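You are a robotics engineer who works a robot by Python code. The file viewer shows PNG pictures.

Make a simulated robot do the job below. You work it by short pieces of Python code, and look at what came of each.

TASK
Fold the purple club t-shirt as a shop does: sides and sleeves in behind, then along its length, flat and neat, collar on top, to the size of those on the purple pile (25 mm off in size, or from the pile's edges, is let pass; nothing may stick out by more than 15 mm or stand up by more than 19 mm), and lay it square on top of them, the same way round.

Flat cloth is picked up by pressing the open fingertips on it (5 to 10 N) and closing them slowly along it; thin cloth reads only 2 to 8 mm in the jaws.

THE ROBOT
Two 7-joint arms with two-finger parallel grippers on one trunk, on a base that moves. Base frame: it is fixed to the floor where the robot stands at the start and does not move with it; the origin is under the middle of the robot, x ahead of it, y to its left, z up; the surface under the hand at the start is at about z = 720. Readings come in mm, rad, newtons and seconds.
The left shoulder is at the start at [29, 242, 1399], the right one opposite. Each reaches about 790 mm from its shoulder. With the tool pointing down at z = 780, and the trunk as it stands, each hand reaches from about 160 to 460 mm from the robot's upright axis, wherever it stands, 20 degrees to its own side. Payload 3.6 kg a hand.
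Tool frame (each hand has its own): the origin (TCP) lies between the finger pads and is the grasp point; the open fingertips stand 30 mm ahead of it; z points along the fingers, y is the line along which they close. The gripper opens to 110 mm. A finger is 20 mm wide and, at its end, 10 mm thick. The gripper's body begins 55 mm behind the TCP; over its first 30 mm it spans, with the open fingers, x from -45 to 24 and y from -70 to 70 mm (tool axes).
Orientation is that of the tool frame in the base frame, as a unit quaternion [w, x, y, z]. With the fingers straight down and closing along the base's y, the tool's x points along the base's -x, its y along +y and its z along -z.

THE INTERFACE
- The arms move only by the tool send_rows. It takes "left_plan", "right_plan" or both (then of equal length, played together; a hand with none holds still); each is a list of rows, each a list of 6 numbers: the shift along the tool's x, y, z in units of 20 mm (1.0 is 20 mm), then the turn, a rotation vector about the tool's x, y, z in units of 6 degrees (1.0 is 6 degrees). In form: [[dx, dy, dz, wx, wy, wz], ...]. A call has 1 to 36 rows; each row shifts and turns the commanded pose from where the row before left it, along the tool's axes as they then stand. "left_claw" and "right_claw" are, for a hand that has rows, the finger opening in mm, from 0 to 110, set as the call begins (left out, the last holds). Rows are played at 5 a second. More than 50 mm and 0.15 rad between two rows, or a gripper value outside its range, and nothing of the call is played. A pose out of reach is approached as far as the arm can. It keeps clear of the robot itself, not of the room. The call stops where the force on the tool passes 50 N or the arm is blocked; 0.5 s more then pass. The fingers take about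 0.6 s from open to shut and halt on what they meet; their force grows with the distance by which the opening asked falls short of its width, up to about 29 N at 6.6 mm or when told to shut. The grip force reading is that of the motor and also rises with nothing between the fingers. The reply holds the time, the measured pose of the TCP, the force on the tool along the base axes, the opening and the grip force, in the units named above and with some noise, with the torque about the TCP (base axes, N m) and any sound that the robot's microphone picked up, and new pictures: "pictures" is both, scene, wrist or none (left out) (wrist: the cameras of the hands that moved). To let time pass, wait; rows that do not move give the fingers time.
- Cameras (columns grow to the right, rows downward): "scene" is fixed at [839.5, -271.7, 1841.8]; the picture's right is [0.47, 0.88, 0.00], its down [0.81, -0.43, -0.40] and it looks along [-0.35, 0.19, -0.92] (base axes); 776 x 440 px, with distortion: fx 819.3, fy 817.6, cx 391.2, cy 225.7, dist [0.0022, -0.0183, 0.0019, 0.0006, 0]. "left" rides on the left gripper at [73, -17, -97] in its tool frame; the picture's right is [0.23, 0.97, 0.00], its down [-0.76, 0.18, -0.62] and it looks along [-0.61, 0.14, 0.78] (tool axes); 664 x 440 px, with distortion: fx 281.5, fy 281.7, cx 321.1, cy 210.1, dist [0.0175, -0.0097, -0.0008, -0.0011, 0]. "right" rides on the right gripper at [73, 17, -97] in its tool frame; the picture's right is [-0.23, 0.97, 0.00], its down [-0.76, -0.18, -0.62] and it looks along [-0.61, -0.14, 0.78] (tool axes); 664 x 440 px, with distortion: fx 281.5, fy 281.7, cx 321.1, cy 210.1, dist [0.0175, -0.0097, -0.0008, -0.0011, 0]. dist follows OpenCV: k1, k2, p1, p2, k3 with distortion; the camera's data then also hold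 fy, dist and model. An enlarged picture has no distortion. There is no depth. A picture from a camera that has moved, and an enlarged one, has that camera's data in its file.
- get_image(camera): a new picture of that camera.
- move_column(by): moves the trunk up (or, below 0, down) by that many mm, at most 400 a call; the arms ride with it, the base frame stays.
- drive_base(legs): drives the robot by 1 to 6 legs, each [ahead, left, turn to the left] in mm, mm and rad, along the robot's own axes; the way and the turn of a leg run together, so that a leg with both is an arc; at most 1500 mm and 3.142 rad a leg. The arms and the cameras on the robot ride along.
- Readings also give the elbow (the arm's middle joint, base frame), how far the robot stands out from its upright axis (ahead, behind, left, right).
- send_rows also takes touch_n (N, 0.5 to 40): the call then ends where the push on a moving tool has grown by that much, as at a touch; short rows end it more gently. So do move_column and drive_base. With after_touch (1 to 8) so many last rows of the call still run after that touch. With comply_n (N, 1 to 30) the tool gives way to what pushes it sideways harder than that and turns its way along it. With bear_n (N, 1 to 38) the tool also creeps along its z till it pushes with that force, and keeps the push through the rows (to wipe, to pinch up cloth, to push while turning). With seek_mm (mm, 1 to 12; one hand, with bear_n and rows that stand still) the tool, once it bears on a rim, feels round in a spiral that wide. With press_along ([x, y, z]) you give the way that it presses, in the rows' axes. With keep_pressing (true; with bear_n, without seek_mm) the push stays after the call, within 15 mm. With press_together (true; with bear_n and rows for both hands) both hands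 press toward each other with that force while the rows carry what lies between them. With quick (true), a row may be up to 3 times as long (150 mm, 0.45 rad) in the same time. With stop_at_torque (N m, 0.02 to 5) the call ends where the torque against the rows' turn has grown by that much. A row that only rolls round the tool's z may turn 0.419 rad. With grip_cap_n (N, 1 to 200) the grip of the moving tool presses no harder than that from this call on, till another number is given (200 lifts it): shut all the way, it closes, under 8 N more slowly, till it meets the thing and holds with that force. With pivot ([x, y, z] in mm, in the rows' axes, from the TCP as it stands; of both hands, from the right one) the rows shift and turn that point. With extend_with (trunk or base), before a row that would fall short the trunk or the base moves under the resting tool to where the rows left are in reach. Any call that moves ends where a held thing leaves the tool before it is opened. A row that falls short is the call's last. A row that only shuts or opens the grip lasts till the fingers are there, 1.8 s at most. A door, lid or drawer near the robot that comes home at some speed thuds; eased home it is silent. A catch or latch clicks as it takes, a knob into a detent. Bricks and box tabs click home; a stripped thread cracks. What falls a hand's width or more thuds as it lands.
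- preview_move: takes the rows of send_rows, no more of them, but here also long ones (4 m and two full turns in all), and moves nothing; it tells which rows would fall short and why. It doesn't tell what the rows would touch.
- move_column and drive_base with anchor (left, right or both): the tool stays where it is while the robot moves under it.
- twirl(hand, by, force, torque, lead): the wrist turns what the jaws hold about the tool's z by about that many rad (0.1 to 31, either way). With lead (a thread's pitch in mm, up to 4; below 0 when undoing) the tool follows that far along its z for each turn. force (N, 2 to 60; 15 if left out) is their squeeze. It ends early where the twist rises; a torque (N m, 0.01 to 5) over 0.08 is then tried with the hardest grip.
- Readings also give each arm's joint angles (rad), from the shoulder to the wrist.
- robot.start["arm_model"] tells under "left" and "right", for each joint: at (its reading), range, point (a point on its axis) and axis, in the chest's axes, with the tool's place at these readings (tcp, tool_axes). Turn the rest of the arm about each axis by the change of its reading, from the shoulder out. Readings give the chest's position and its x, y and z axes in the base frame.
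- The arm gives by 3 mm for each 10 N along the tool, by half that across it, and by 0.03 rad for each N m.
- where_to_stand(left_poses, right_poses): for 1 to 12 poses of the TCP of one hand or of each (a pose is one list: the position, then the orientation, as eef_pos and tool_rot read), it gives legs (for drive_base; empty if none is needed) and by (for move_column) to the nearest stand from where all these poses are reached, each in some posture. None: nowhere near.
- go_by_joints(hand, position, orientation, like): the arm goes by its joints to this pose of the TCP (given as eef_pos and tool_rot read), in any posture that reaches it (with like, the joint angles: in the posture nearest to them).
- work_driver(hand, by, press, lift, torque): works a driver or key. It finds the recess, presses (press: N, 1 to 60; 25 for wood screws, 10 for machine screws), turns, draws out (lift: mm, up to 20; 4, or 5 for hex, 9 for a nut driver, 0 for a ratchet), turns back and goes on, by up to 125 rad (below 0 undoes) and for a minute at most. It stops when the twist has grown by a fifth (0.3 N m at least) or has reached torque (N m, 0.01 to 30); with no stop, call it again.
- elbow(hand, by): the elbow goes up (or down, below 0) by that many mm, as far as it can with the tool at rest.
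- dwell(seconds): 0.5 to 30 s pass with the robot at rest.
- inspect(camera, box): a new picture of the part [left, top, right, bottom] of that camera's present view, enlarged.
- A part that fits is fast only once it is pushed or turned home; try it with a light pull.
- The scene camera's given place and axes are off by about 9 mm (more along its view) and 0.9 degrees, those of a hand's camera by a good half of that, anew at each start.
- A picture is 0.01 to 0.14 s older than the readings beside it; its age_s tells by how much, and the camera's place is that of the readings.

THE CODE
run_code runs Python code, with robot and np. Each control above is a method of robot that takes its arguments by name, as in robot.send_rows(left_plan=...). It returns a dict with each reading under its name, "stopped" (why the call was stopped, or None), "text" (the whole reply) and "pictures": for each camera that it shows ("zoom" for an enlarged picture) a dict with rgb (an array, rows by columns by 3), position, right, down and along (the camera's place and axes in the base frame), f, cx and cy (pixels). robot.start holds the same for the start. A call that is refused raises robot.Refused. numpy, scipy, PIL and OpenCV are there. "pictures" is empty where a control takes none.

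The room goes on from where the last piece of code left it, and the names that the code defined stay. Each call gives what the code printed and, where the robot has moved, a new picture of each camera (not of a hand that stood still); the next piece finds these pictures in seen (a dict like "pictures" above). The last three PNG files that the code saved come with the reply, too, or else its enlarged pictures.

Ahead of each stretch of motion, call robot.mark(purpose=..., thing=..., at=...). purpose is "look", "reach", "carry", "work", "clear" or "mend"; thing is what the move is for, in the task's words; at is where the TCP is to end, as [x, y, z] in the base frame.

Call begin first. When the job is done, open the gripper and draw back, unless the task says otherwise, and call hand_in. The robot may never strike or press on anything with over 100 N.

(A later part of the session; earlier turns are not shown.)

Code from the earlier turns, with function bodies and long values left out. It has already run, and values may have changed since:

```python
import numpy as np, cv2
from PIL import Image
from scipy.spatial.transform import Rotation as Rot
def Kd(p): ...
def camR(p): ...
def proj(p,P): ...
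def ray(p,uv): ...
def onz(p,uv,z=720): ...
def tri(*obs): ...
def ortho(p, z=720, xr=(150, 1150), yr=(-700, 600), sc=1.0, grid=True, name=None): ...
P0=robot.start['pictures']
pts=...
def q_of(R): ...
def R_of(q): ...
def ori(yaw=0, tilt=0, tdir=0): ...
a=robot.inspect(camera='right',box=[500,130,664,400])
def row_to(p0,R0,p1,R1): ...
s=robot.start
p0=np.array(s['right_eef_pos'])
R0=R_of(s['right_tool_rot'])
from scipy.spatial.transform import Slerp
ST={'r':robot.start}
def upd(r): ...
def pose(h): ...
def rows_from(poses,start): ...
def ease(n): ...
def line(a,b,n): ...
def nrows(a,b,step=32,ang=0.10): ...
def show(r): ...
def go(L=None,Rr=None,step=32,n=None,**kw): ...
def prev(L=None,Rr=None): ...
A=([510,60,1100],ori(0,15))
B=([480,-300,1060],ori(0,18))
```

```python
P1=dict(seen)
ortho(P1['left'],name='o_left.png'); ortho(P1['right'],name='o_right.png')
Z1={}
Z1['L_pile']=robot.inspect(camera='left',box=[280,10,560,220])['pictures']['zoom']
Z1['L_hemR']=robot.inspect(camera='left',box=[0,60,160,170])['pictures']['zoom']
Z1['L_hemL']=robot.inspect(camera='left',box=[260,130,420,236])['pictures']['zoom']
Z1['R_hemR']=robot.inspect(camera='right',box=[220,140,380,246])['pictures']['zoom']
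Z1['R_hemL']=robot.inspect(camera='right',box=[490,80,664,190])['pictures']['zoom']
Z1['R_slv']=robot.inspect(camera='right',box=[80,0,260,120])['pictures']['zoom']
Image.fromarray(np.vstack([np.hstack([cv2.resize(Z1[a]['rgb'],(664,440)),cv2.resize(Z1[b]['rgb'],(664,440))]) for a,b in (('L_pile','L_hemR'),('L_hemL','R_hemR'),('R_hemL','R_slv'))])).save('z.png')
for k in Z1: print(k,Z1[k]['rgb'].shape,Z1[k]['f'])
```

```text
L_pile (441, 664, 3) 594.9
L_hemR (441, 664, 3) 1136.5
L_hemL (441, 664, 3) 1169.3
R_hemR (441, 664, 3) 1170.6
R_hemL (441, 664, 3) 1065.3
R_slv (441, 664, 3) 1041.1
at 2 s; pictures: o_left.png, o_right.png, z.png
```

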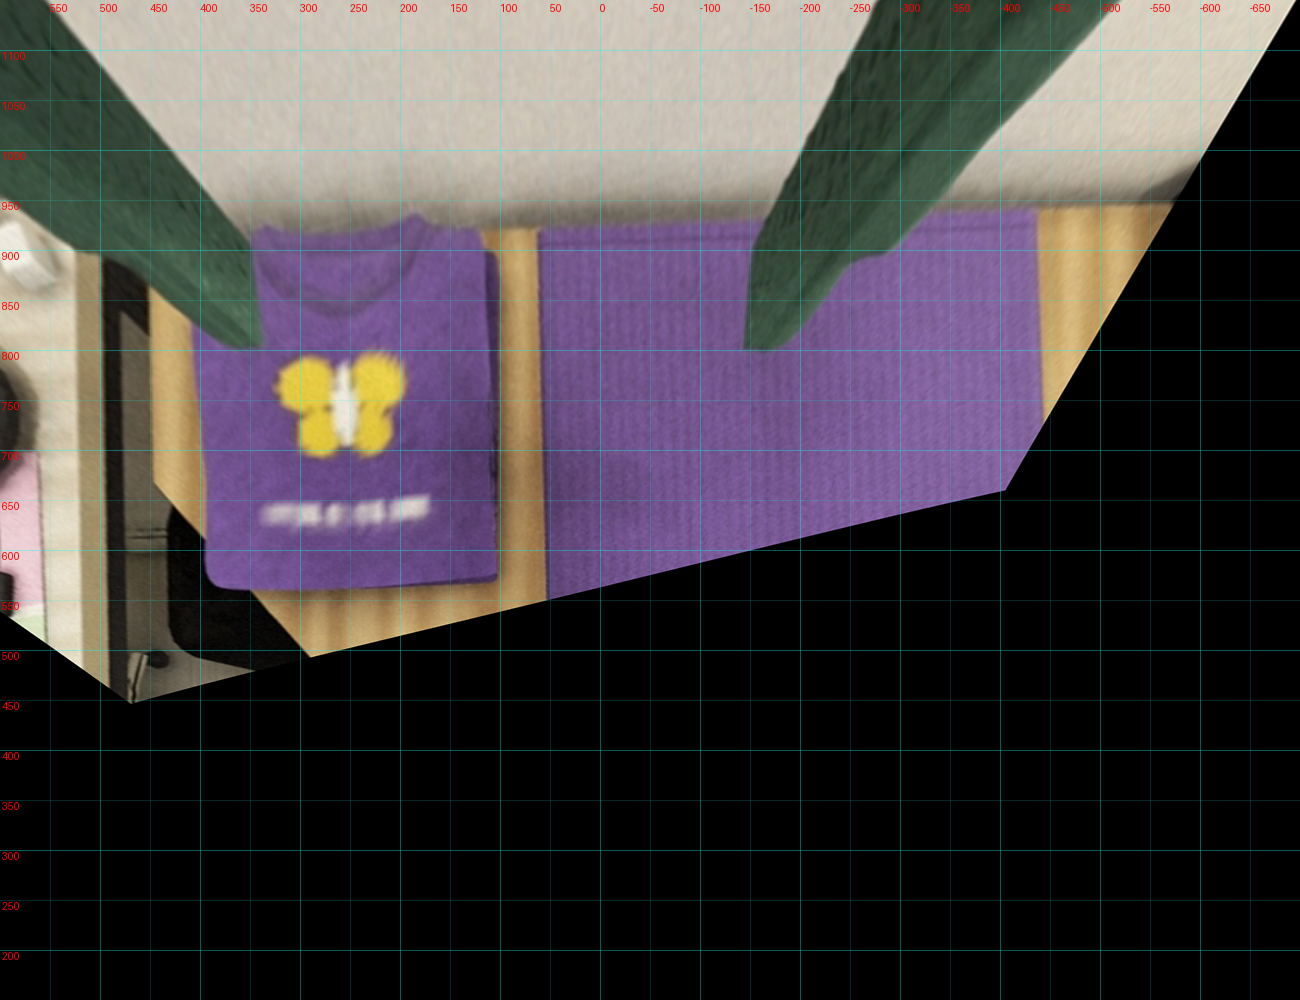

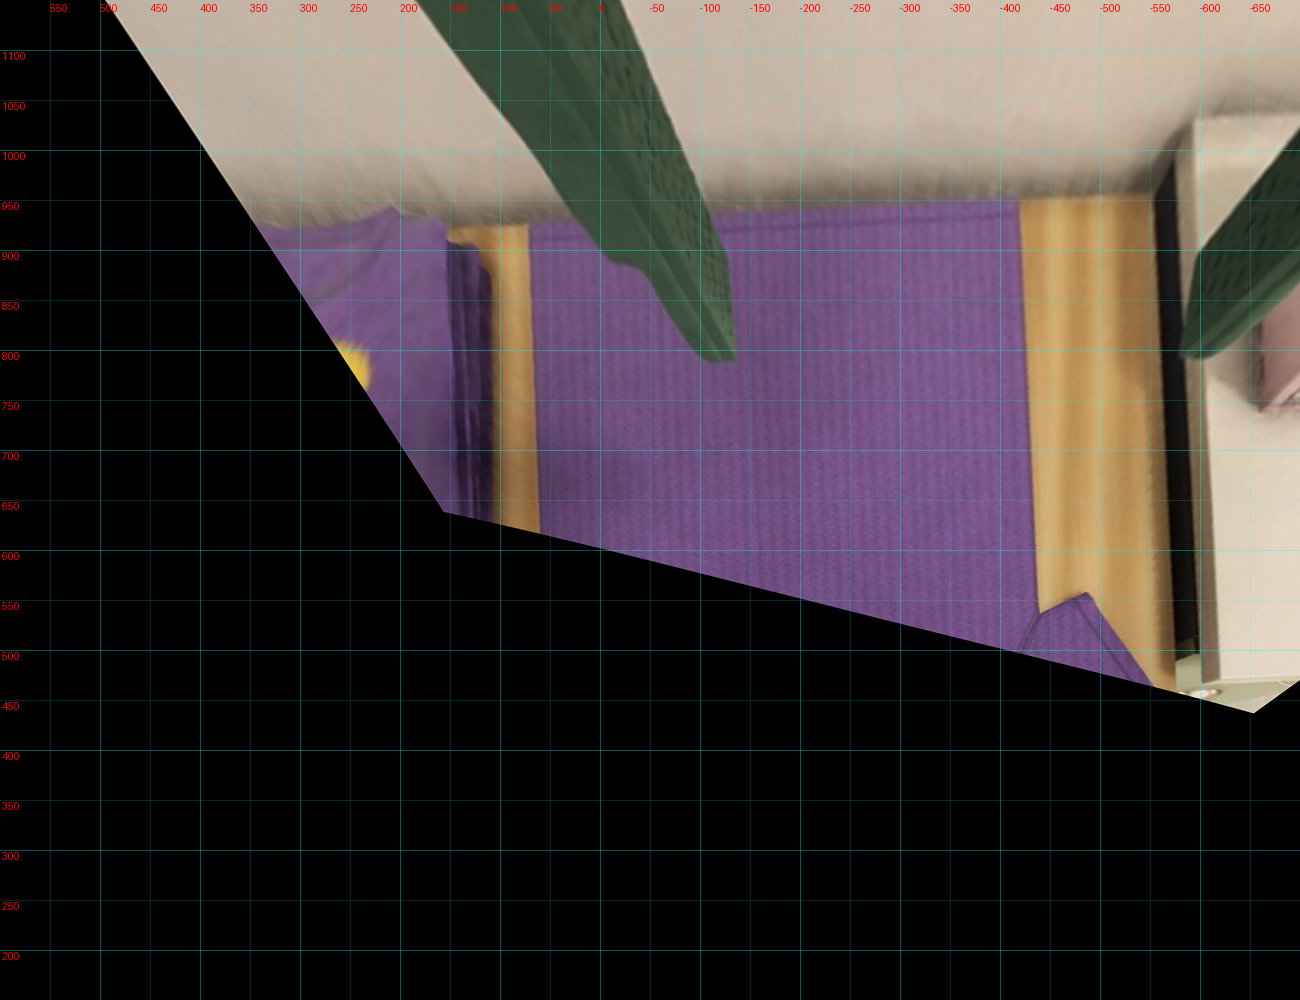

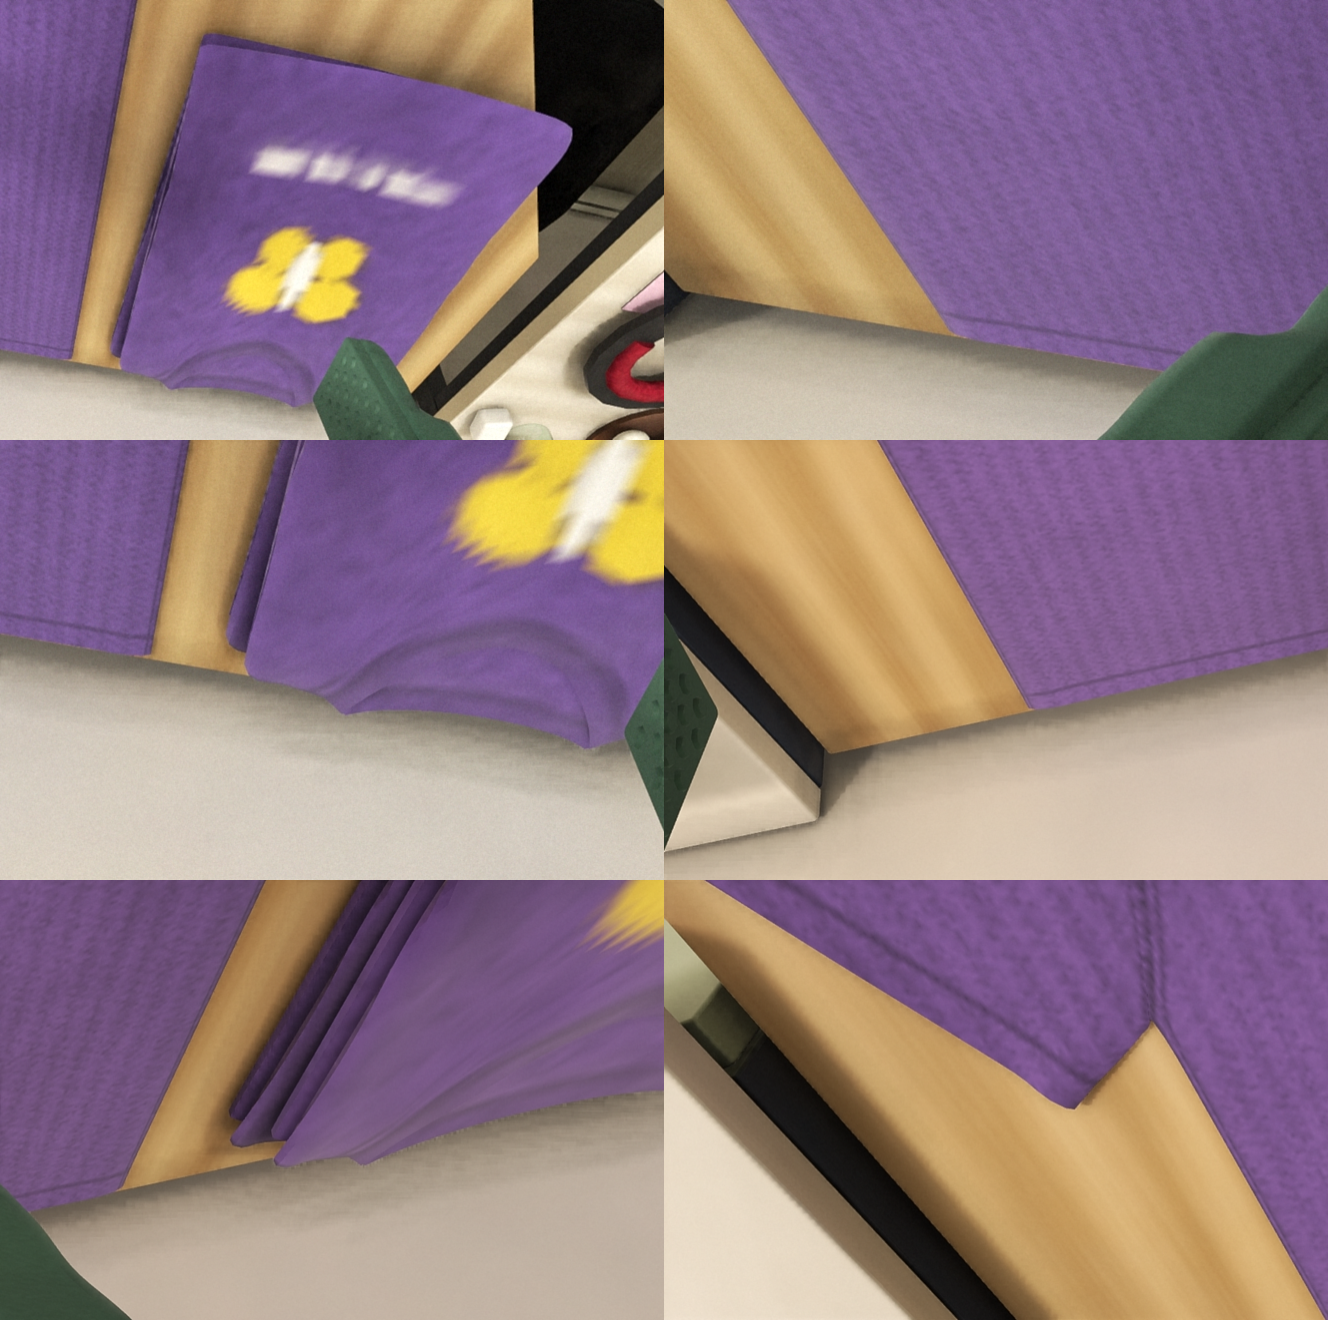

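```python
V={'S':P0['scene'],'L0':P0['left'],'R0':P0['right'],'S1':P1['scene'],'L1':P1['left'],'R1':P1['right']}
for k in Z1: V[k]=Z1[k]
def crops(items,name,h=14,sc=7,cols=7):
    tiles=[]
    for lab,v,uv in items:
        im=V[v]['rgb'] if isinstance(v,str) else v['rgb']
        M=np.array([[sc,0,-(uv[0]-h)*sc],[0,sc,-(uv[1]-h)*sc]],float)
        t=cv2.warpAffine(im,M,(2*h*sc,2*h*sc),flags=cv2.INTER_CUBIC)
        c=h*sc
        for d in (-1,1):
            cv2.line(t,(c+d*5,c),(c+d*16,c),(255,0,0),1); cv2.line(t,(c,c+d*5),(c,c+d*16),(255,0,0),1)
        cv2.putText(t,f'{lab} {v if isinstance(v,str) else ""}',(2,12),0,0.45,(0,255,0),1); cv2.rectangle(t,(0,0),(2*h*sc-1,2*h*sc-1),(0,0,0),1)
        tiles.append(t)
    while len(tiles)%cols: tiles.append(tiles[0]*0)
    Image.fromarray(np.vstack([np.hstack(tiles[i:i+cols]) for i in range(0,len(tiles),cols)])).save(name)
OB={
'pitL':{'S':(506,253),'L0':(317,128),'R0':(640,125)},
'pitR':{'S':(191.5,425),'R0':(270.5,211),'R_slv':(490,141)},
'slL':{'S':(536,154),'L0':(426,64)},
'slL2':{'S':(539,249),'L0':(341,144)},
'slR':{'S':(70,398),'R0':(150,168)},
'slR2':{'R0':(248,225),'R_slv':(411,228)},
'tblR':{'S':(23.5,289.5),'R0':(31,12)},
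'shR':{'S':(152,274),'R0':(220,39)},
'hemR':{'L_hemR':(288,333),'R_hemR':(366,269)},
'hemL':{'L_hemL':(150,215),'R_hemL':(123,308)},
'tblFR':{'L_hemR':(18,290),'R_hemR':(166,313)},
'tblC':{'L_pile':(539,258)},
'pFR':{'L_hemL':(247,232),'R_hemL':(277,283)},
'pcolR':{'L_hemL':(346,273),'R_hemL':(364,284)},
'pNR':{'S':(561,264),'L0':(337,175),'L_pile':(202,44)},
'pbut':{'S':(693,294),'L0':(388,240),'L_pile':(314,242)},
}
crops([(k,v,uv) for k in OB for v,uv in OB[k].items()],'c.png')
```

```text
at 2 s; pictures: c.png
```

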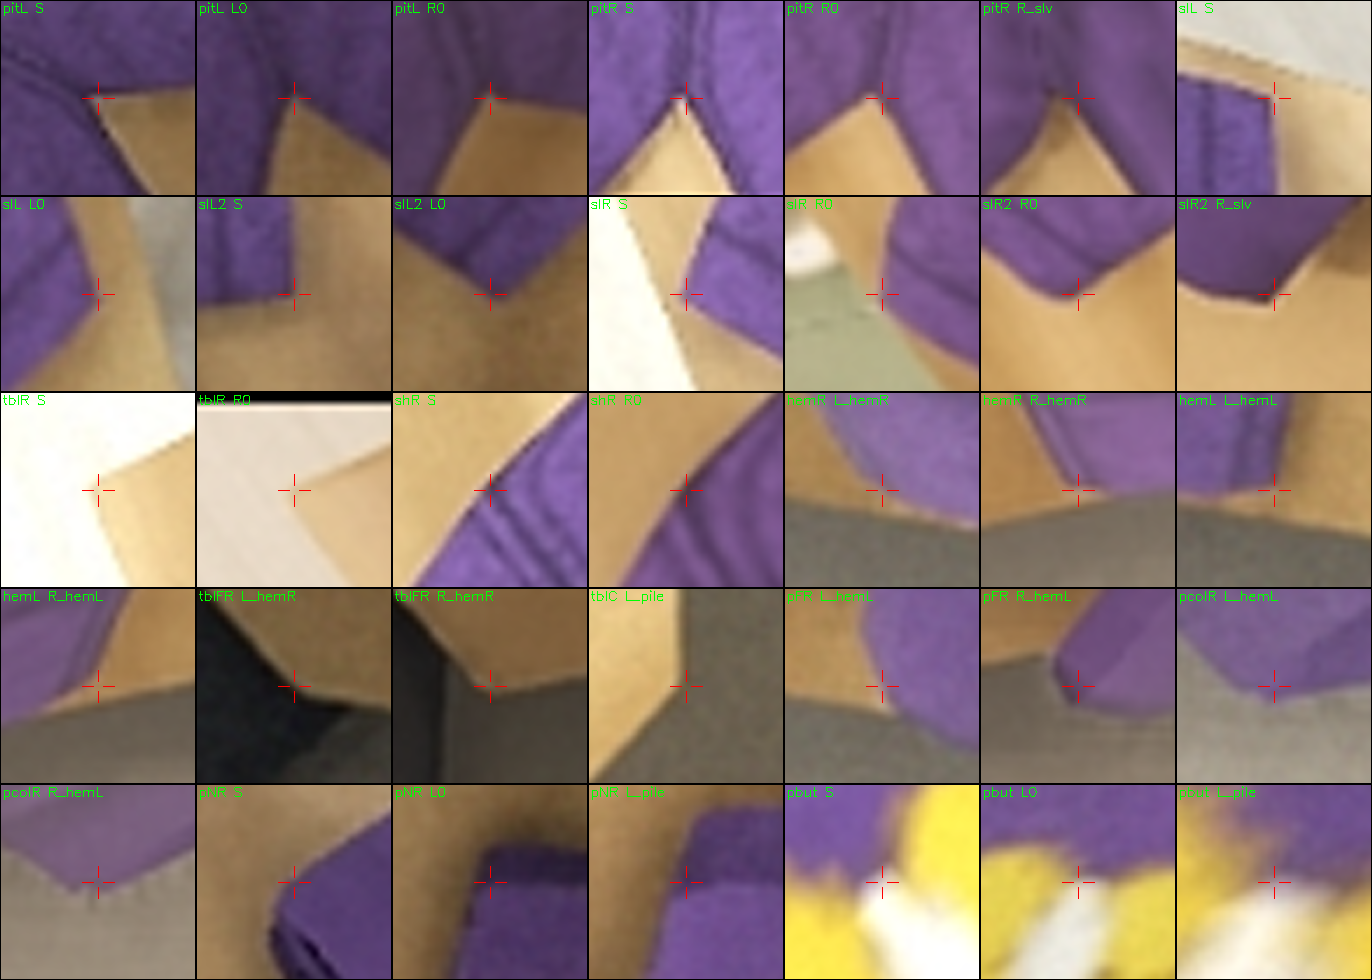

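```python
from scipy.optimize import least_squares
OB['pitL']={'S':(504.7,252.5),'L0':(316.3,127.3),'R0':(639,124.5)}
OB['pitR']={'S':(191,423.5),'R0':(269.5,210),'R_slv':(487.5,139.5)}
OB['slL']={'S':(535.5,153.7),'L0':(425.7,64.5)}
OB['slL2']={'S':(539,249.3),'L0':(341.3,145)}
OB['slR']={'S':(69.7,399),'R0':(150.3,170.5)}
OB['slR2']={'R0':(247,226.3),'R_slv':(410,229.5)}
OB['tblR']={'S':(22.3,289),'R0':(30.5,12)}
OB['tblFR']={'L_hemR':(18.5,291.3),'R_hemR':(165,313.7)}
OB['hemR']={'L_hemR':(287,333),'R_hemR':(365,269)}
OB['pbut']={'S':(692,293),'L0':(389.5,239),'L_pile':(315,242)}
del OB['tblC']
CAM={k:('scene' if k[0]=='S' else 'left' if k[0]=='L' else 'right') for k in V}
def corr(p,c):
    q=dict(p); R=camR(p); R2=Rot.from_rotvec(c[:3]).as_matrix()@R
    q['right'],q['down'],q['along']=R2; q['position']=p['position']+c[3:]@R
    return q
ZFIX={k:(720 if k.startswith('tbl') else 722) for k in OB if not k.startswith('p') or k.startswith('pit')}
def solve(extra=None):
    names=list(OB); X0=np.array([tri(*[(V[v],np.array(uv)) for v,uv in OB[k].items()])[0] for k in names])
    def un(x): return {'scene':x[0:6],'left':x[6:12],'right':x[12:18]},x[18],x[19:].reshape(-1,3)
    def res(x):
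        C,dz,X=un(x); o=[]
        for k,P in zip(names,X):
            for v,uv in OB[k].items():
                sg=(0.7 if V[v]['f']<900 and len(v)<3 else 1.5)*(2.5 if k not in ZFIX else 1)
                o+=list((proj(corr(V[v],C[CAM[v]]),P)[0]-uv)/sg)
            if k in ZFIX: o.append((P[2]-ZFIX[k]-dz)/1.0)
        o+=list(C['scene'][:3]/0.012)+list(C['scene'][3:]/7)
        for h in ('left','right'): o+=list(C[h][:3]/0.006)+list(C[h][3:]/4)
        o.append(dz/4)
        if extra: o+=list(extra(C))
        return np.array(o)
    s=least_squares(res,np.r_[np.zeros(19),X0.ravel()],x_scale='jac',loss='soft_l1')
    C,dz,X=un(s.x)
    print('cost',s.cost,'dz',dz)
    for k in C: print(k,np.degrees(C[k][:3]).round(2),C[k][3:].round(1))
    for k,P in zip(names,X): print(k,P.round(1),[ (proj(corr(V[v],C[CAM[v]]),P)[0]-uv).round(1).tolist() for v,uv in OB[k].items()])
    return C,dict(zip(names,X))
C,PT=solve()
it=[]
for lab,r,sv,lv,rv in ((0,robot.start,'S','L0','R0'),(1,ST['r'],'S1','L1','R1')):
    for h,hv in (('left',lv),('right',rv)):
        p=np.array(r[h+'_eef_pos']);R=R_of(r[h+'_tool_rot'])
        for sy in (-1,1):
            T=p+R@[0,sy*58,30]
            it.append((f'{h[0]}{sy}',sv,proj(corr(V[sv],C['scene']),T)[0]))
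            if lab==0: it.append((f'{h[0]}{sy}',hv,proj(corr(V[hv],C[h]),T)[0]))
crops(it,'c.png',h=24,sc=5,cols=6)
```

```text
cost 9.96204208725702 dz -0.2029204116867849
scene [-0.28  1.05  0.4 ] [-5.   3.7  3.7]
left [ 0.11 -0.73 -0.06] [2.5 4.6 3.6]
right [-0.1  -0.08 -0.27] [-2.5 -0.4 -6.7]
pitL [510.5  61.3 721.4] [[-0.1, -0.1], [-0.3, 0.3], [0.2, -0.0]]
pitR [ 530.4 -439.1  722. ] [[0.1, 0.3], [-0.2, 0.1], [0.2, -0.5]]
slL [390.4 187.4 721.7] [[0.3, -0.4], [-0.4, -0.0]]
slL2 [529.7 107.9 721.8] [[-0.2, 0.1], [0.2, 0.1]]
slR [ 423.3 -574.8  722.6] [[0.0, 0.6], [0.1, -0.9]]
slR2 [ 552.7 -485.2  721.9] [[0.3, -0.6], [-0.3, 0.5]]
tblR [ 235.5 -586.   719.5] [[0.2, -0.2], [-0.2, 0.2]]
shR [ 301.9 -409.9  721.5] [[-0.0, -0.4], [-0.1, 0.2]]
hemR [ 944.1 -418.9  721.7] [[-0.1, 0.1], [0.1, -0.1]]
hemL [923.4  77.3 721.8] [[0.2, -0.3], [-0.1, 0.3]]
tblFR [ 954.1 -553.2  719.8] [[0.1, -0.2], [-0.1, 0.2]]
pFR [887.  128.3 752.7] [[0.4, -0.9], [0.0, 1.0]]
pcolR [920.9 194.1 739.1] [[0.1, -0.3], [0.0, 0.3]]
pNR [570.5 110.9 750.6] [[-2.1, 0.6], [0.6, 0.8], [1.9, 0.3]]
pbut [691.5 252.1 747.1] [[-0.8, 0.6], [0.9, 0.7], [0.7, -0.3]]
at 2 s; pictures: c.png
```

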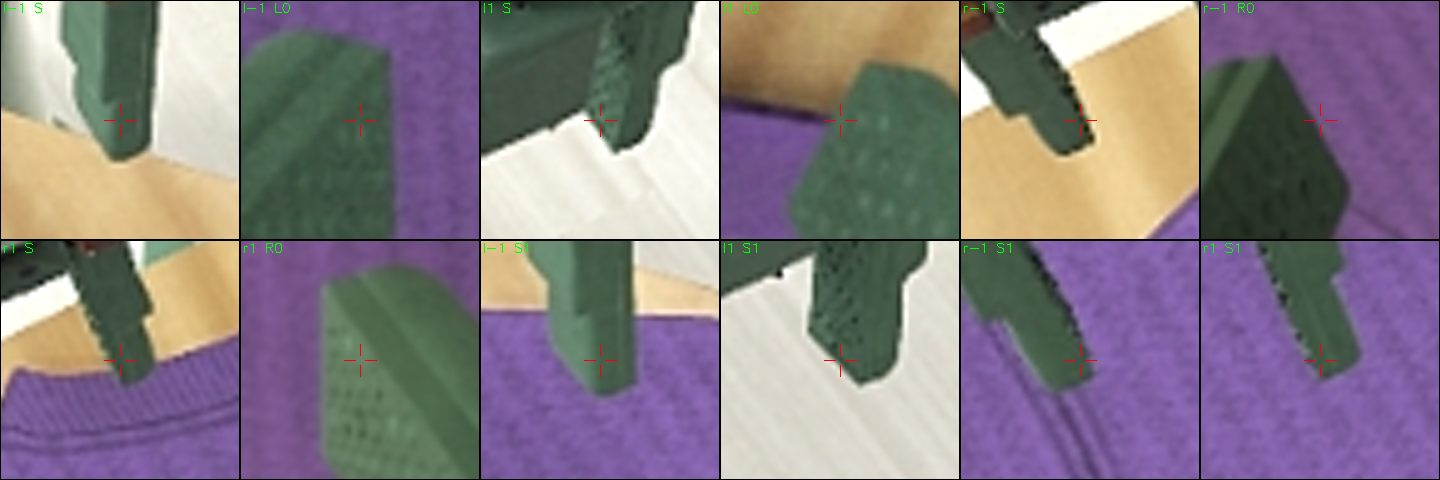

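```python
def cp(p,cam): return corr(p,C[cam])
a=ortho(cp(V['L_pile'],'left'),z=749,xr=(520,960),yr=(50,450),sc=1.7)
b=ortho(cp(V['S'],'scene'),z=749,xr=(520,960),yr=(50,450),sc=1.7)
Image.fromarray(np.hstack([a,b])).save('pile.png')
ortho(cp(V['S'],'scene'),z=722,xr=(150,1000),name='o_scene.png')
Sc=cp(V['S'],'scene')
TH=np.radians(2.45); U=np.array([np.cos(TH),np.sin(TH)]); W=np.array([-np.sin(TH),np.cos(TH)]); O=np.array([933.7,-170.9])
def uw(P): d=np.array(P)[...,:2]-O; return np.array([d@U,d@W]).T
for k,v in pts.items(): P=onz(Sc,(np.array(v)+.5)/2-.5,722)[0]; print(k,P.round(0),uw(P).round(0))
for k in PT: print(k,uw(PT[k]).round(0))
print('desk corner',tri((Sc,(667.5,28)),(cp(V['L0'],'left'),(660,55))))
print('desk foot',onz(cp(V['L0'],'left'),(460,15),0))
print('cab corner',tri((cp(V['R0'],'right'),(150,198)),(cp(V['R1'],'right'),(55,17))))
print('cab far',onz(cp(V['R1'],'right'),(258,232),780))
```

```text
tblR [ 238. -585.  722.] [-713. -384.]
tblN [215.  33. 722.] [-710.  235.]
colR [ 237. -277.  722.] [-701.  -76.]
colL [ 230. -124.  722.] [-701.   77.]
neckR [ 256. -294.  722.] [-682.  -94.]
neckL [ 244. -108.  722.] [-686.   92.]
shR [ 302. -410.  722.] [-641. -212.]
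shL [286.  12. 722.] [-640.  211.]
slR [ 422. -574.  722.] [-529. -381.]
slL [391. 187. 722.] [-527.  381.]
slL2 [529. 108. 722.] [-392.  296.]
pitL [512.  62. 722.] [-411.  251.]
pitR [ 532. -439.  722.] [-413. -251.]
sideL [817.  71. 722.] [-106.  247.]
pitL [-413.  250.]
pitR [-414. -251.]
slL [-527.  381.]
slL2 [-392.  296.]
slR [-527. -382.]
slR2 [-394. -298.]
tblR [-715. -385.]
shR [-641. -212.]
hemR [  -0. -248.]
hemL [  0. 248.]
tblFR [   4. -383.]
pFR [-34. 301.]
pcolR [  3. 365.]
pNR [-351.  297.]
pbut [-224.  433.]
desk corner (array([304.12223672, 483.10499152, 738.85908727]), [array([-1.8,  5. ]), array([ 9.4, -1.7])])
desk foot [[313.35608637 503.01529161   0.        ]]
cab corner (array([ 457.69883718, -592.89437758,  738.94703079]), [array([-1.8,  0.4]), array([ 2.2, -0.4])])
cab far [[ 936.61940656 -547.42636215  780.        ]]
at 2 s; pictures: pile.png, o_scene.png
```

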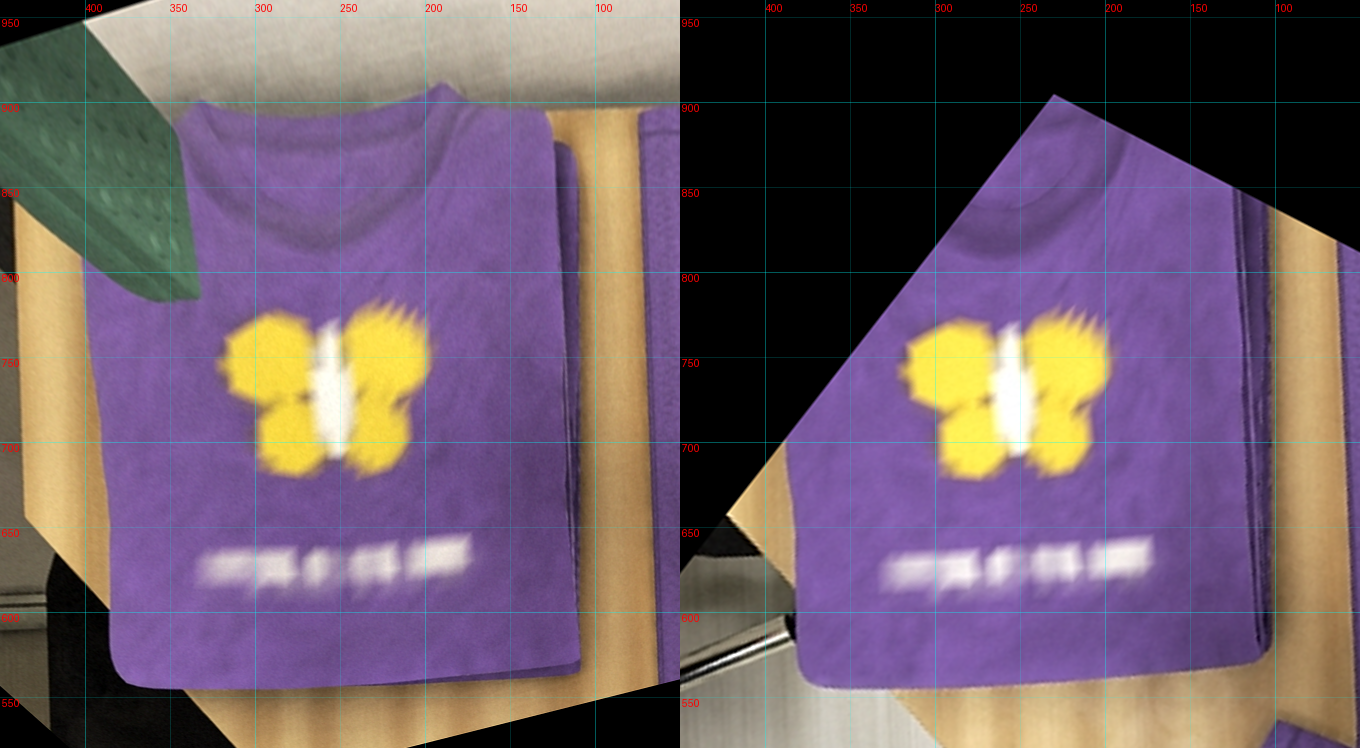

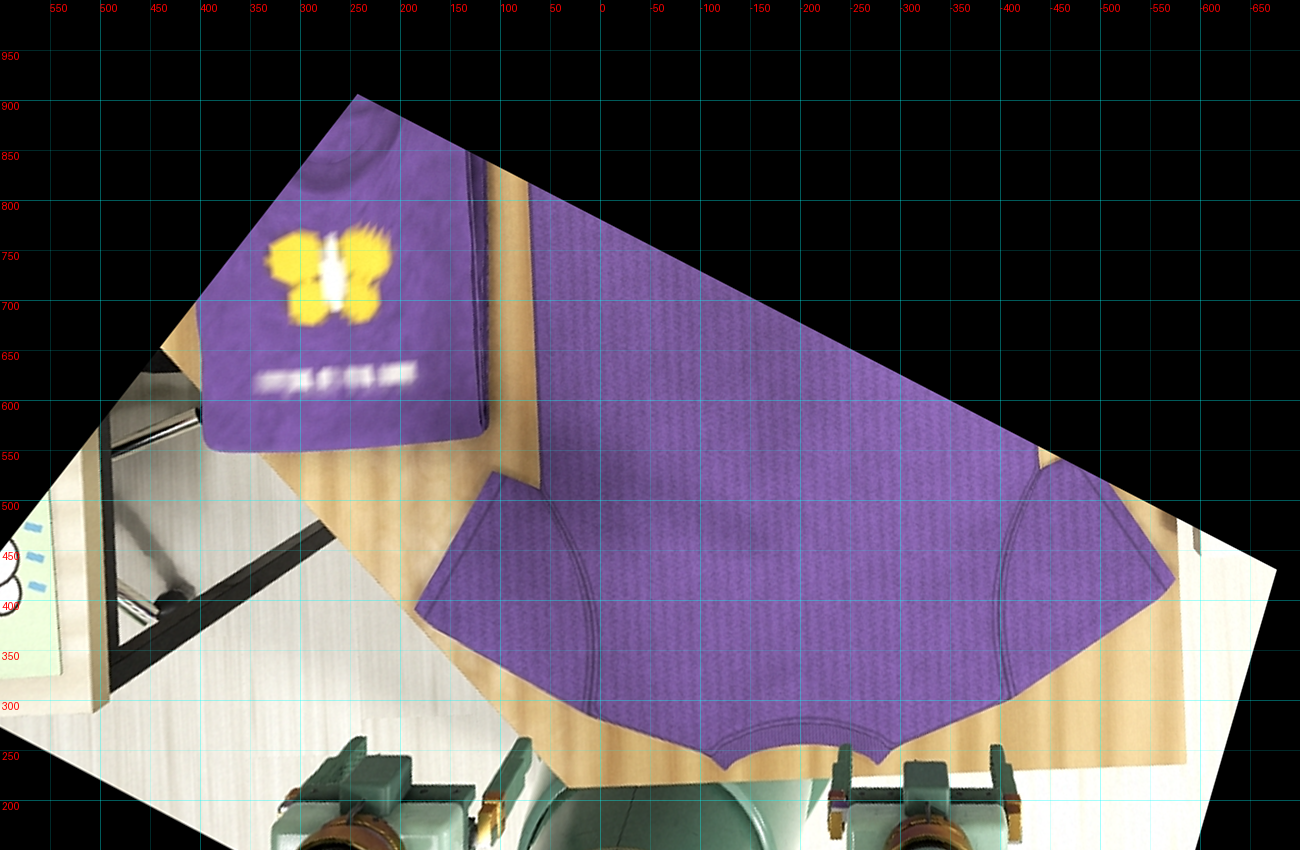

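```python
def xy(u,w): return O+u*U+w*W
def tcp(u,w,h,R,z0=720):
    # TCP for fingertip middle over (u,w), lowest corner h above z0
    tip=np.r_[xy(u,w),z0+h+10*abs(R[2,0])+5*abs(R[2,1])]
    return tip-30*R[:,2]
def o2(d,t): return ori(d,t,d)
def P7(u,w,h,R): return [float(v) for v in tcp(u,w,h,R)]+q_of(R)
def wts(l=None,r=None):
    a={}
    if l: a['left_poses']=l
    if r: a['right_poses']=r
    x=robot.where_to_stand(**a); return x['legs'],x['by']
for t in (25,40):
  for d in (-45,-30,0):
    print('Rfold left far',t,d,wts([P7(-30,-225,0,o2(d,t)),P7(-30,-138,80,o2(d,t)),P7(-30,-50,10,o2(d,t))],[P7(-510,-355,0,o2(-30,10)),P7(-510,-138,180,o2(-30,10)),P7(-510,75,10,o2(0,10))]))
  for d in (45,30,0):
    print('Rfold right far',t,d,wts([P7(-510,-355,0,o2(0,10)),P7(-510,-138,180,o2(0,10)),P7(-510,75,10,o2(30,10))],[P7(-30,-225,0,o2(d,t)),P7(-30,-138,80,o2(d,t)),P7(-30,-50,10,o2(d,t))]))
  for d in (-30,0):
    print('Lfold left far',t,d,wts([P7(-30,225,0,o2(d,t)),P7(-30,138,80,o2(d,t)),P7(-30,50,10,o2(d,t))],[P7(-510,355,0,o2(0,10)),P7(-510,138,180,o2(0,10)),P7(-510,-75,10,o2(0,10))]))
```

```text
Rfold left far 25 -45 (None, None)
Rfold left far 25 -30 (None, None)
Rfold left far 25 0 (None, None)
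Rfold right far 25 45 (None, None)
Rfold right far 25 30 (None, None)
Rfold right far 25 0 (None, None)
Lfold left far 25 -30 (None, None)
Lfold left far 25 0 (None, None)
Rfold left far 40 -45 (None, None)
Rfold left far 40 -30 (None, None)
Rfold left far 40 0 (None, None)
Rfold right far 40 45 (None, None)
Rfold right far 40 30 (None, None)
Rfold right far 40 0 (None, None)
Lfold left far 40 -30 (None, None)
Lfold left far 40 0 (None, None)
at 2 s; pictures: scene
```

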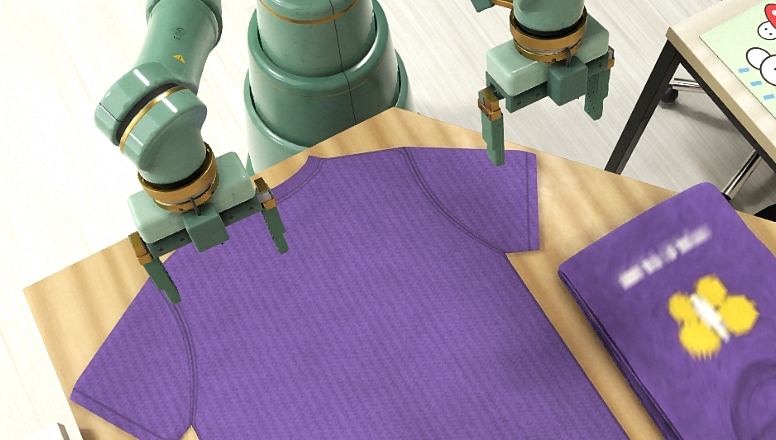

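```python
import time
t0=time.time()
for w in (225,50,-50,-225):
  for h in (0,30):
    for d,t in ((0,40),(-35,40),(-20,20)):
        print('left',w,h,d,t,wts([P7(-30,w,h,o2(d,t))]))
for w in (355,75,-355):
    print('right',w,wts(None,[P7(-510,w,0,o2(0,10))]))
print(time.time()-t0)
```

```text
left 225 0 0 40 ([[0.0, 0.0, -1.047]], -400.0)
left 225 0 -35 40 ([[225.0, 225.0, 0.0], [0.0, 0.0, -0.524]], -300.0)
left 225 0 -20 20 ([[150.0, 150.0, 0.0], [0.0, 0.0, -1.047]], -300.0)
left 225 30 0 40 ([[75.0, -75.0, 0.0], [0.0, 0.0, -0.524]], -300.0)
left 225 30 -35 40 ([[150.0, 150.0, 0.0], [0.0, 0.0, -0.524]], -300.0)
left 225 30 -20 20 ([[150.0, 150.0, 0.0], [0.0, 0.0, -1.047]], -300.0)
left 50 0 0 40 ([[75.0, -75.0, 0.0], [0.0, 0.0, -1.047]], -300.0)
left 50 0 -35 40 ([[75.0, -75.0, 0.0], [0.0, 0.0, -1.047]], -300.0)
left 50 0 -20 20 ([[150.0, 150.0, 0.0], [0.0, 0.0, -1.571]], -300.0)
left 50 30 0 40 ([[75.0, 0.0, 0.0], [0.0, 0.0, -1.047]], -300.0)
left 50 30 -35 40 ([[75.0, -75.0, 0.0], [0.0, 0.0, -1.047]], -300.0)
left 50 30 -20 20 ([[150.0, 150.0, 0.0], [0.0, 0.0, -1.571]], -300.0)
left -50 0 0 40 ([[75.0, -150.0, 0.0], [0.0, 0.0, -1.047]], -300.0)
left -50 0 -35 40 ([[75.0, -150.0, 0.0], [0.0, 0.0, -1.047]], -300.0)
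left -50 0 -20 20 ([[75.0, -150.0, 0.0], [0.0, 0.0, -1.047]], -300.0)
left -50 30 0 40 ([[150.0, -375.0, 0.0], [0.0, 0.0, -0.262]], -300.0)
left -50 30 -35 40 ([[75.0, -150.0, 0.0], [0.0, 0.0, -1.047]], -300.0)
left -50 30 -20 20 ([[75.0, -150.0, 0.0], [0.0, 0.0, -1.047]], -300.0)
left -225 0 0 40 ([[75.0, -375.0, 0.0], [0.0, 0.0, -1.047]], -300.0)
left -225 0 -35 40 ([[75.0, -150.0, 0.0], [0.0, 0.0, -1.571]], -400.0)
left -225 0 -20 20 ([[150.0, -750.0, 0.0], [0.0, 0.0, -0.262]], -500.0)
left -225 30 0 40 ([[75.0, -300.0, 0.0], [0.0, 0.0, -1.047]], -300.0)
left -225 30 -35 40 ([[75.0, -300.0, 0.0], [0.0, 0.0, -1.047]], -300.0)
left -225 30 -20 20 ([[150.0, -750.0, 0.0], [0.0, 0.0, -0.262]], -500.0)
right 355 ([], -400.0)
right 75 ([], -200.0)
right -355 ([], -300.0)
5.672788143157959
at 2 s; pictures: scene
```

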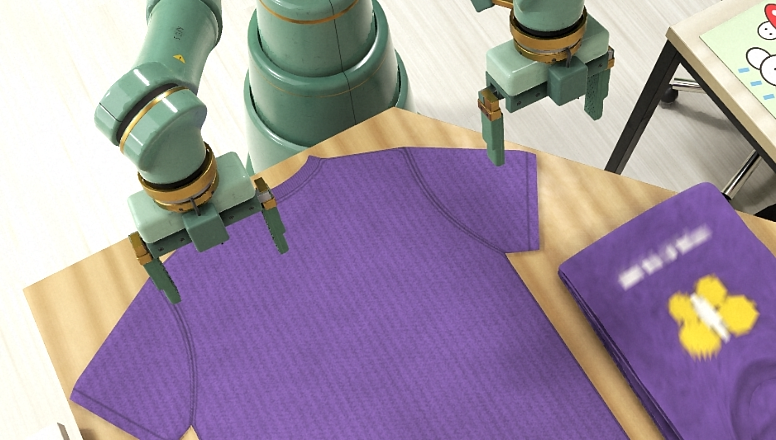

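```python
z=robot.inspect(camera='scene',box=[180,0,480,200])['pictures']['zoom']
zc=cp(z,'scene')
im=cv2.resize(z['rgb'],None,fx=2,fy=2,interpolation=cv2.INTER_CUBIC)
a=np.linspace(0,2*np.pi,80)
for zz in range(0,1101,100):
    uv=proj(zc,[0,-2,zz])[0]*2
    cv2.circle(im,tuple(int(v) for v in uv),4,(255,0,0),-1); cv2.putText(im,str(zz),(int(uv[0])+6,int(uv[1])),0,0.6,(255,0,0),2)
for zz,rr,col in ((500,130,(255,255,0)),(700,120,(0,0,255)),(0,270,(255,0,255))):
    uv=proj(zc,np.c_[rr*np.cos(a),-2+rr*np.sin(a),np.full(80,zz)])*2
    cv2.polylines(im,[uv.astype(np.int32)],True,col,1)
Image.fromarray(im).save('col.png')
print(z['rgb'].shape)
```

```text
(443, 776, 3)
at 2 s; pictures: col.png
```

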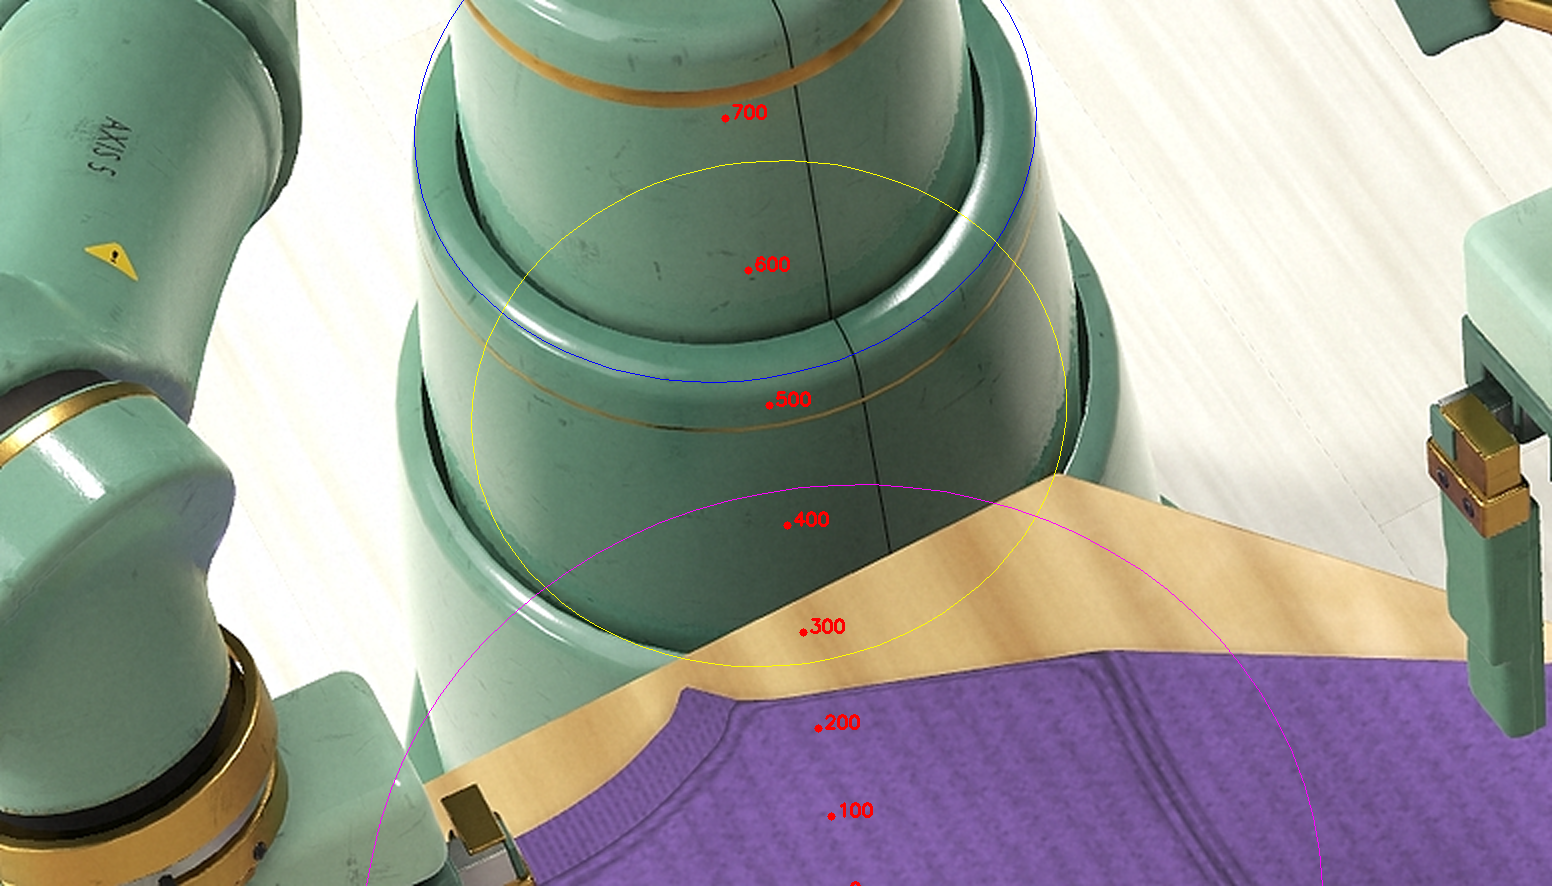

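```python
L0=cp(V['L0'],'left')
ortho(L0,z=0,xr=(200,1400),yr=(300,1300),sc=0.7,name='floor.png')
im=cv2.resize(V['L0']['rgb'][150:240,470:570],None,fx=8,fy=8,interpolation=cv2.INTER_CUBIC); Image.fromarray(im).save('bb.png')
AM=robot.start['arm_model']
def fk(h,q,full=False):
    m=AM[h]; R=np.eye(3); t=np.zeros(3); P=[];A=[]
    for i in range(7):
        a=np.array(m['axis'][i]); a=a/np.linalg.norm(a); p=np.array(m['point'][i])
        P.append(R@p+t); A.append(R@a)
        K=np.array([[0,-a[2],a[1]],[a[2],0,-a[0]],[-a[1],a[0],0]]); d=q[i]-m['at'][i]
        Ri=np.eye(3)+np.sin(d)*K+(1-np.cos(d))*K@K
        t=t+R@(p-Ri@p); R=R@Ri
    T=R@np.array(m['tcp'])+t; RT=R@np.array(m['tool_axes']).T
    return (T,RT,np.array(P),np.array(A)) if full else (T,RT)
r=ST['r']
for h in ('left','right'):
    T,RT,P,A=fk(h,r[h+'_joint angles'],True); Rc=np.array(r['chest axes']).T
    print(Rc@T+r['chest position'],r[h+'_eef_pos'],(Rc@RT).round(2),Rc@P[3]+r['chest position'])
```

```text
[ 509.55551689   59.744683   1100.85772379] [510.0, 60.3, 1100.6] [[-0.97  0.    0.26]
 [ 0.    1.   -0.  ]
 [-0.26 -0.   -0.97]] [ 330.38972067  310.56870964 1349.56795358]
[ 479.43878373 -299.88629736 1060.42140798] [479.6, -300.0, 1060.0] [[-0.95  0.    0.31]
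 [ 0.    1.   -0.  ]
 [-0.31 -0.   -0.95]] [ 174.26121427 -203.81235567 1123.66541557]
at 2 s; pictures: floor.png, bb.png
```

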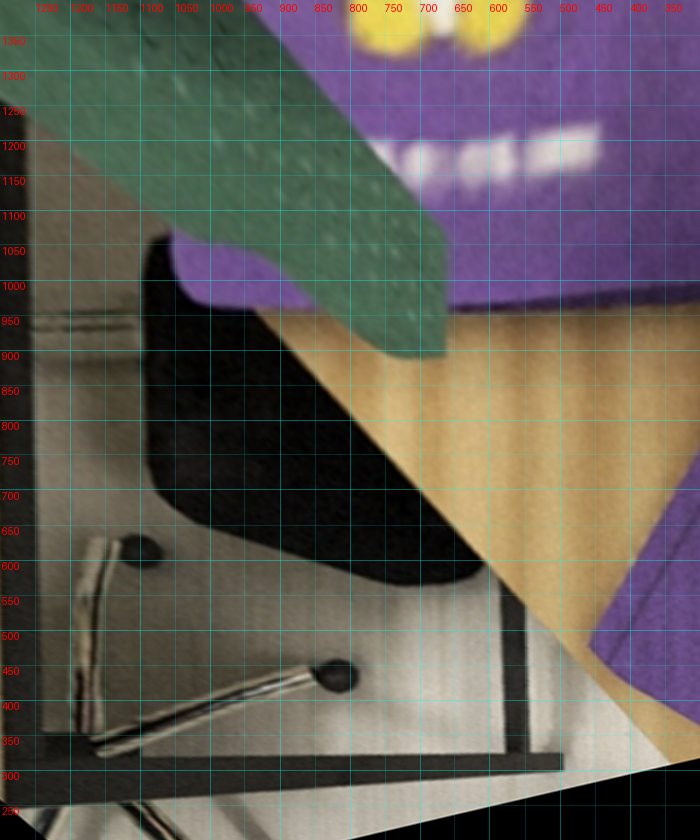

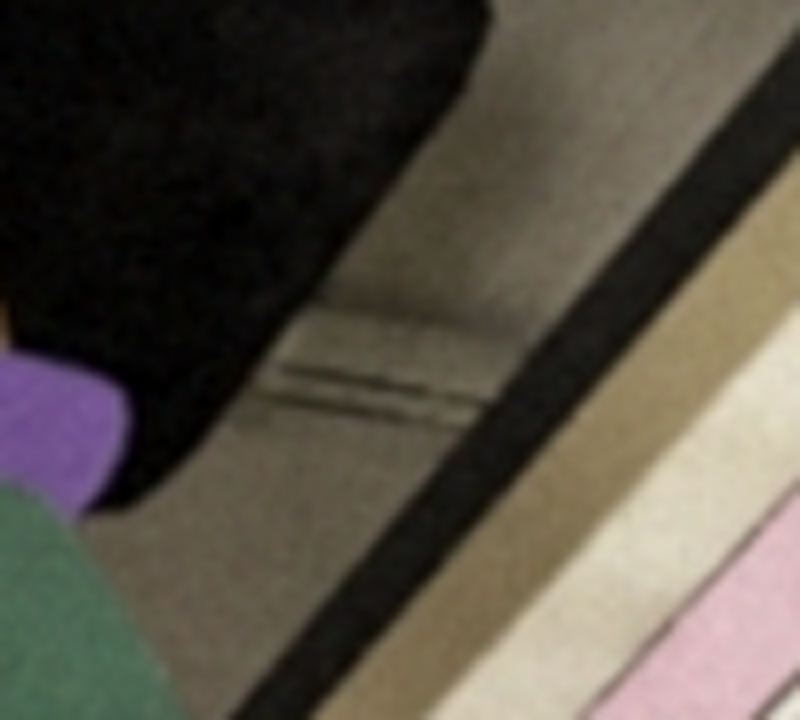

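```python
robot.mark(purpose='reach',thing='left hem corner and left sleeve of the purple t-shirt',at=[880,55,750])
r=upd(robot.move_column(by=-320,anchor='both')); show(r)
```

```text
t 3.5 stopped: None
left [ 509.9   59.3 1100.4] z [ 0.26 -0.   -0.97] y [ 0.  1. -0.] F [0.0, -0.1, 0.1] open 110.1 grip 0.1 elbow [341.0, 321.0, 1321.0] q [1.614, 0.347, -1.695, 1.592, 1.799, -1.63, 1.772]
right [ 480.5 -300.  1060.2] z [ 0.31 -0.   -0.95] y [ 0.  1. -0.] F [-0.4, 0.0, 0.2] open 110.1 grip 0.0 elbow [200.0, -260.0, 1058.8] q [0.501, 0.045, 0.15, 1.901, 1.936, 2.789, 1.772]
base [-0.1, -2.2, 0.001] chest [18.9, 0.2, 1327.7] [0.9987, 0.0, -0.0513] travel [-441.0, 322.0] out [540.0, 270.0, 390.0, 370.0]
['right hand out of reach, approached as far as the arm can: row 1']
at 3 s; pictures: scene
```

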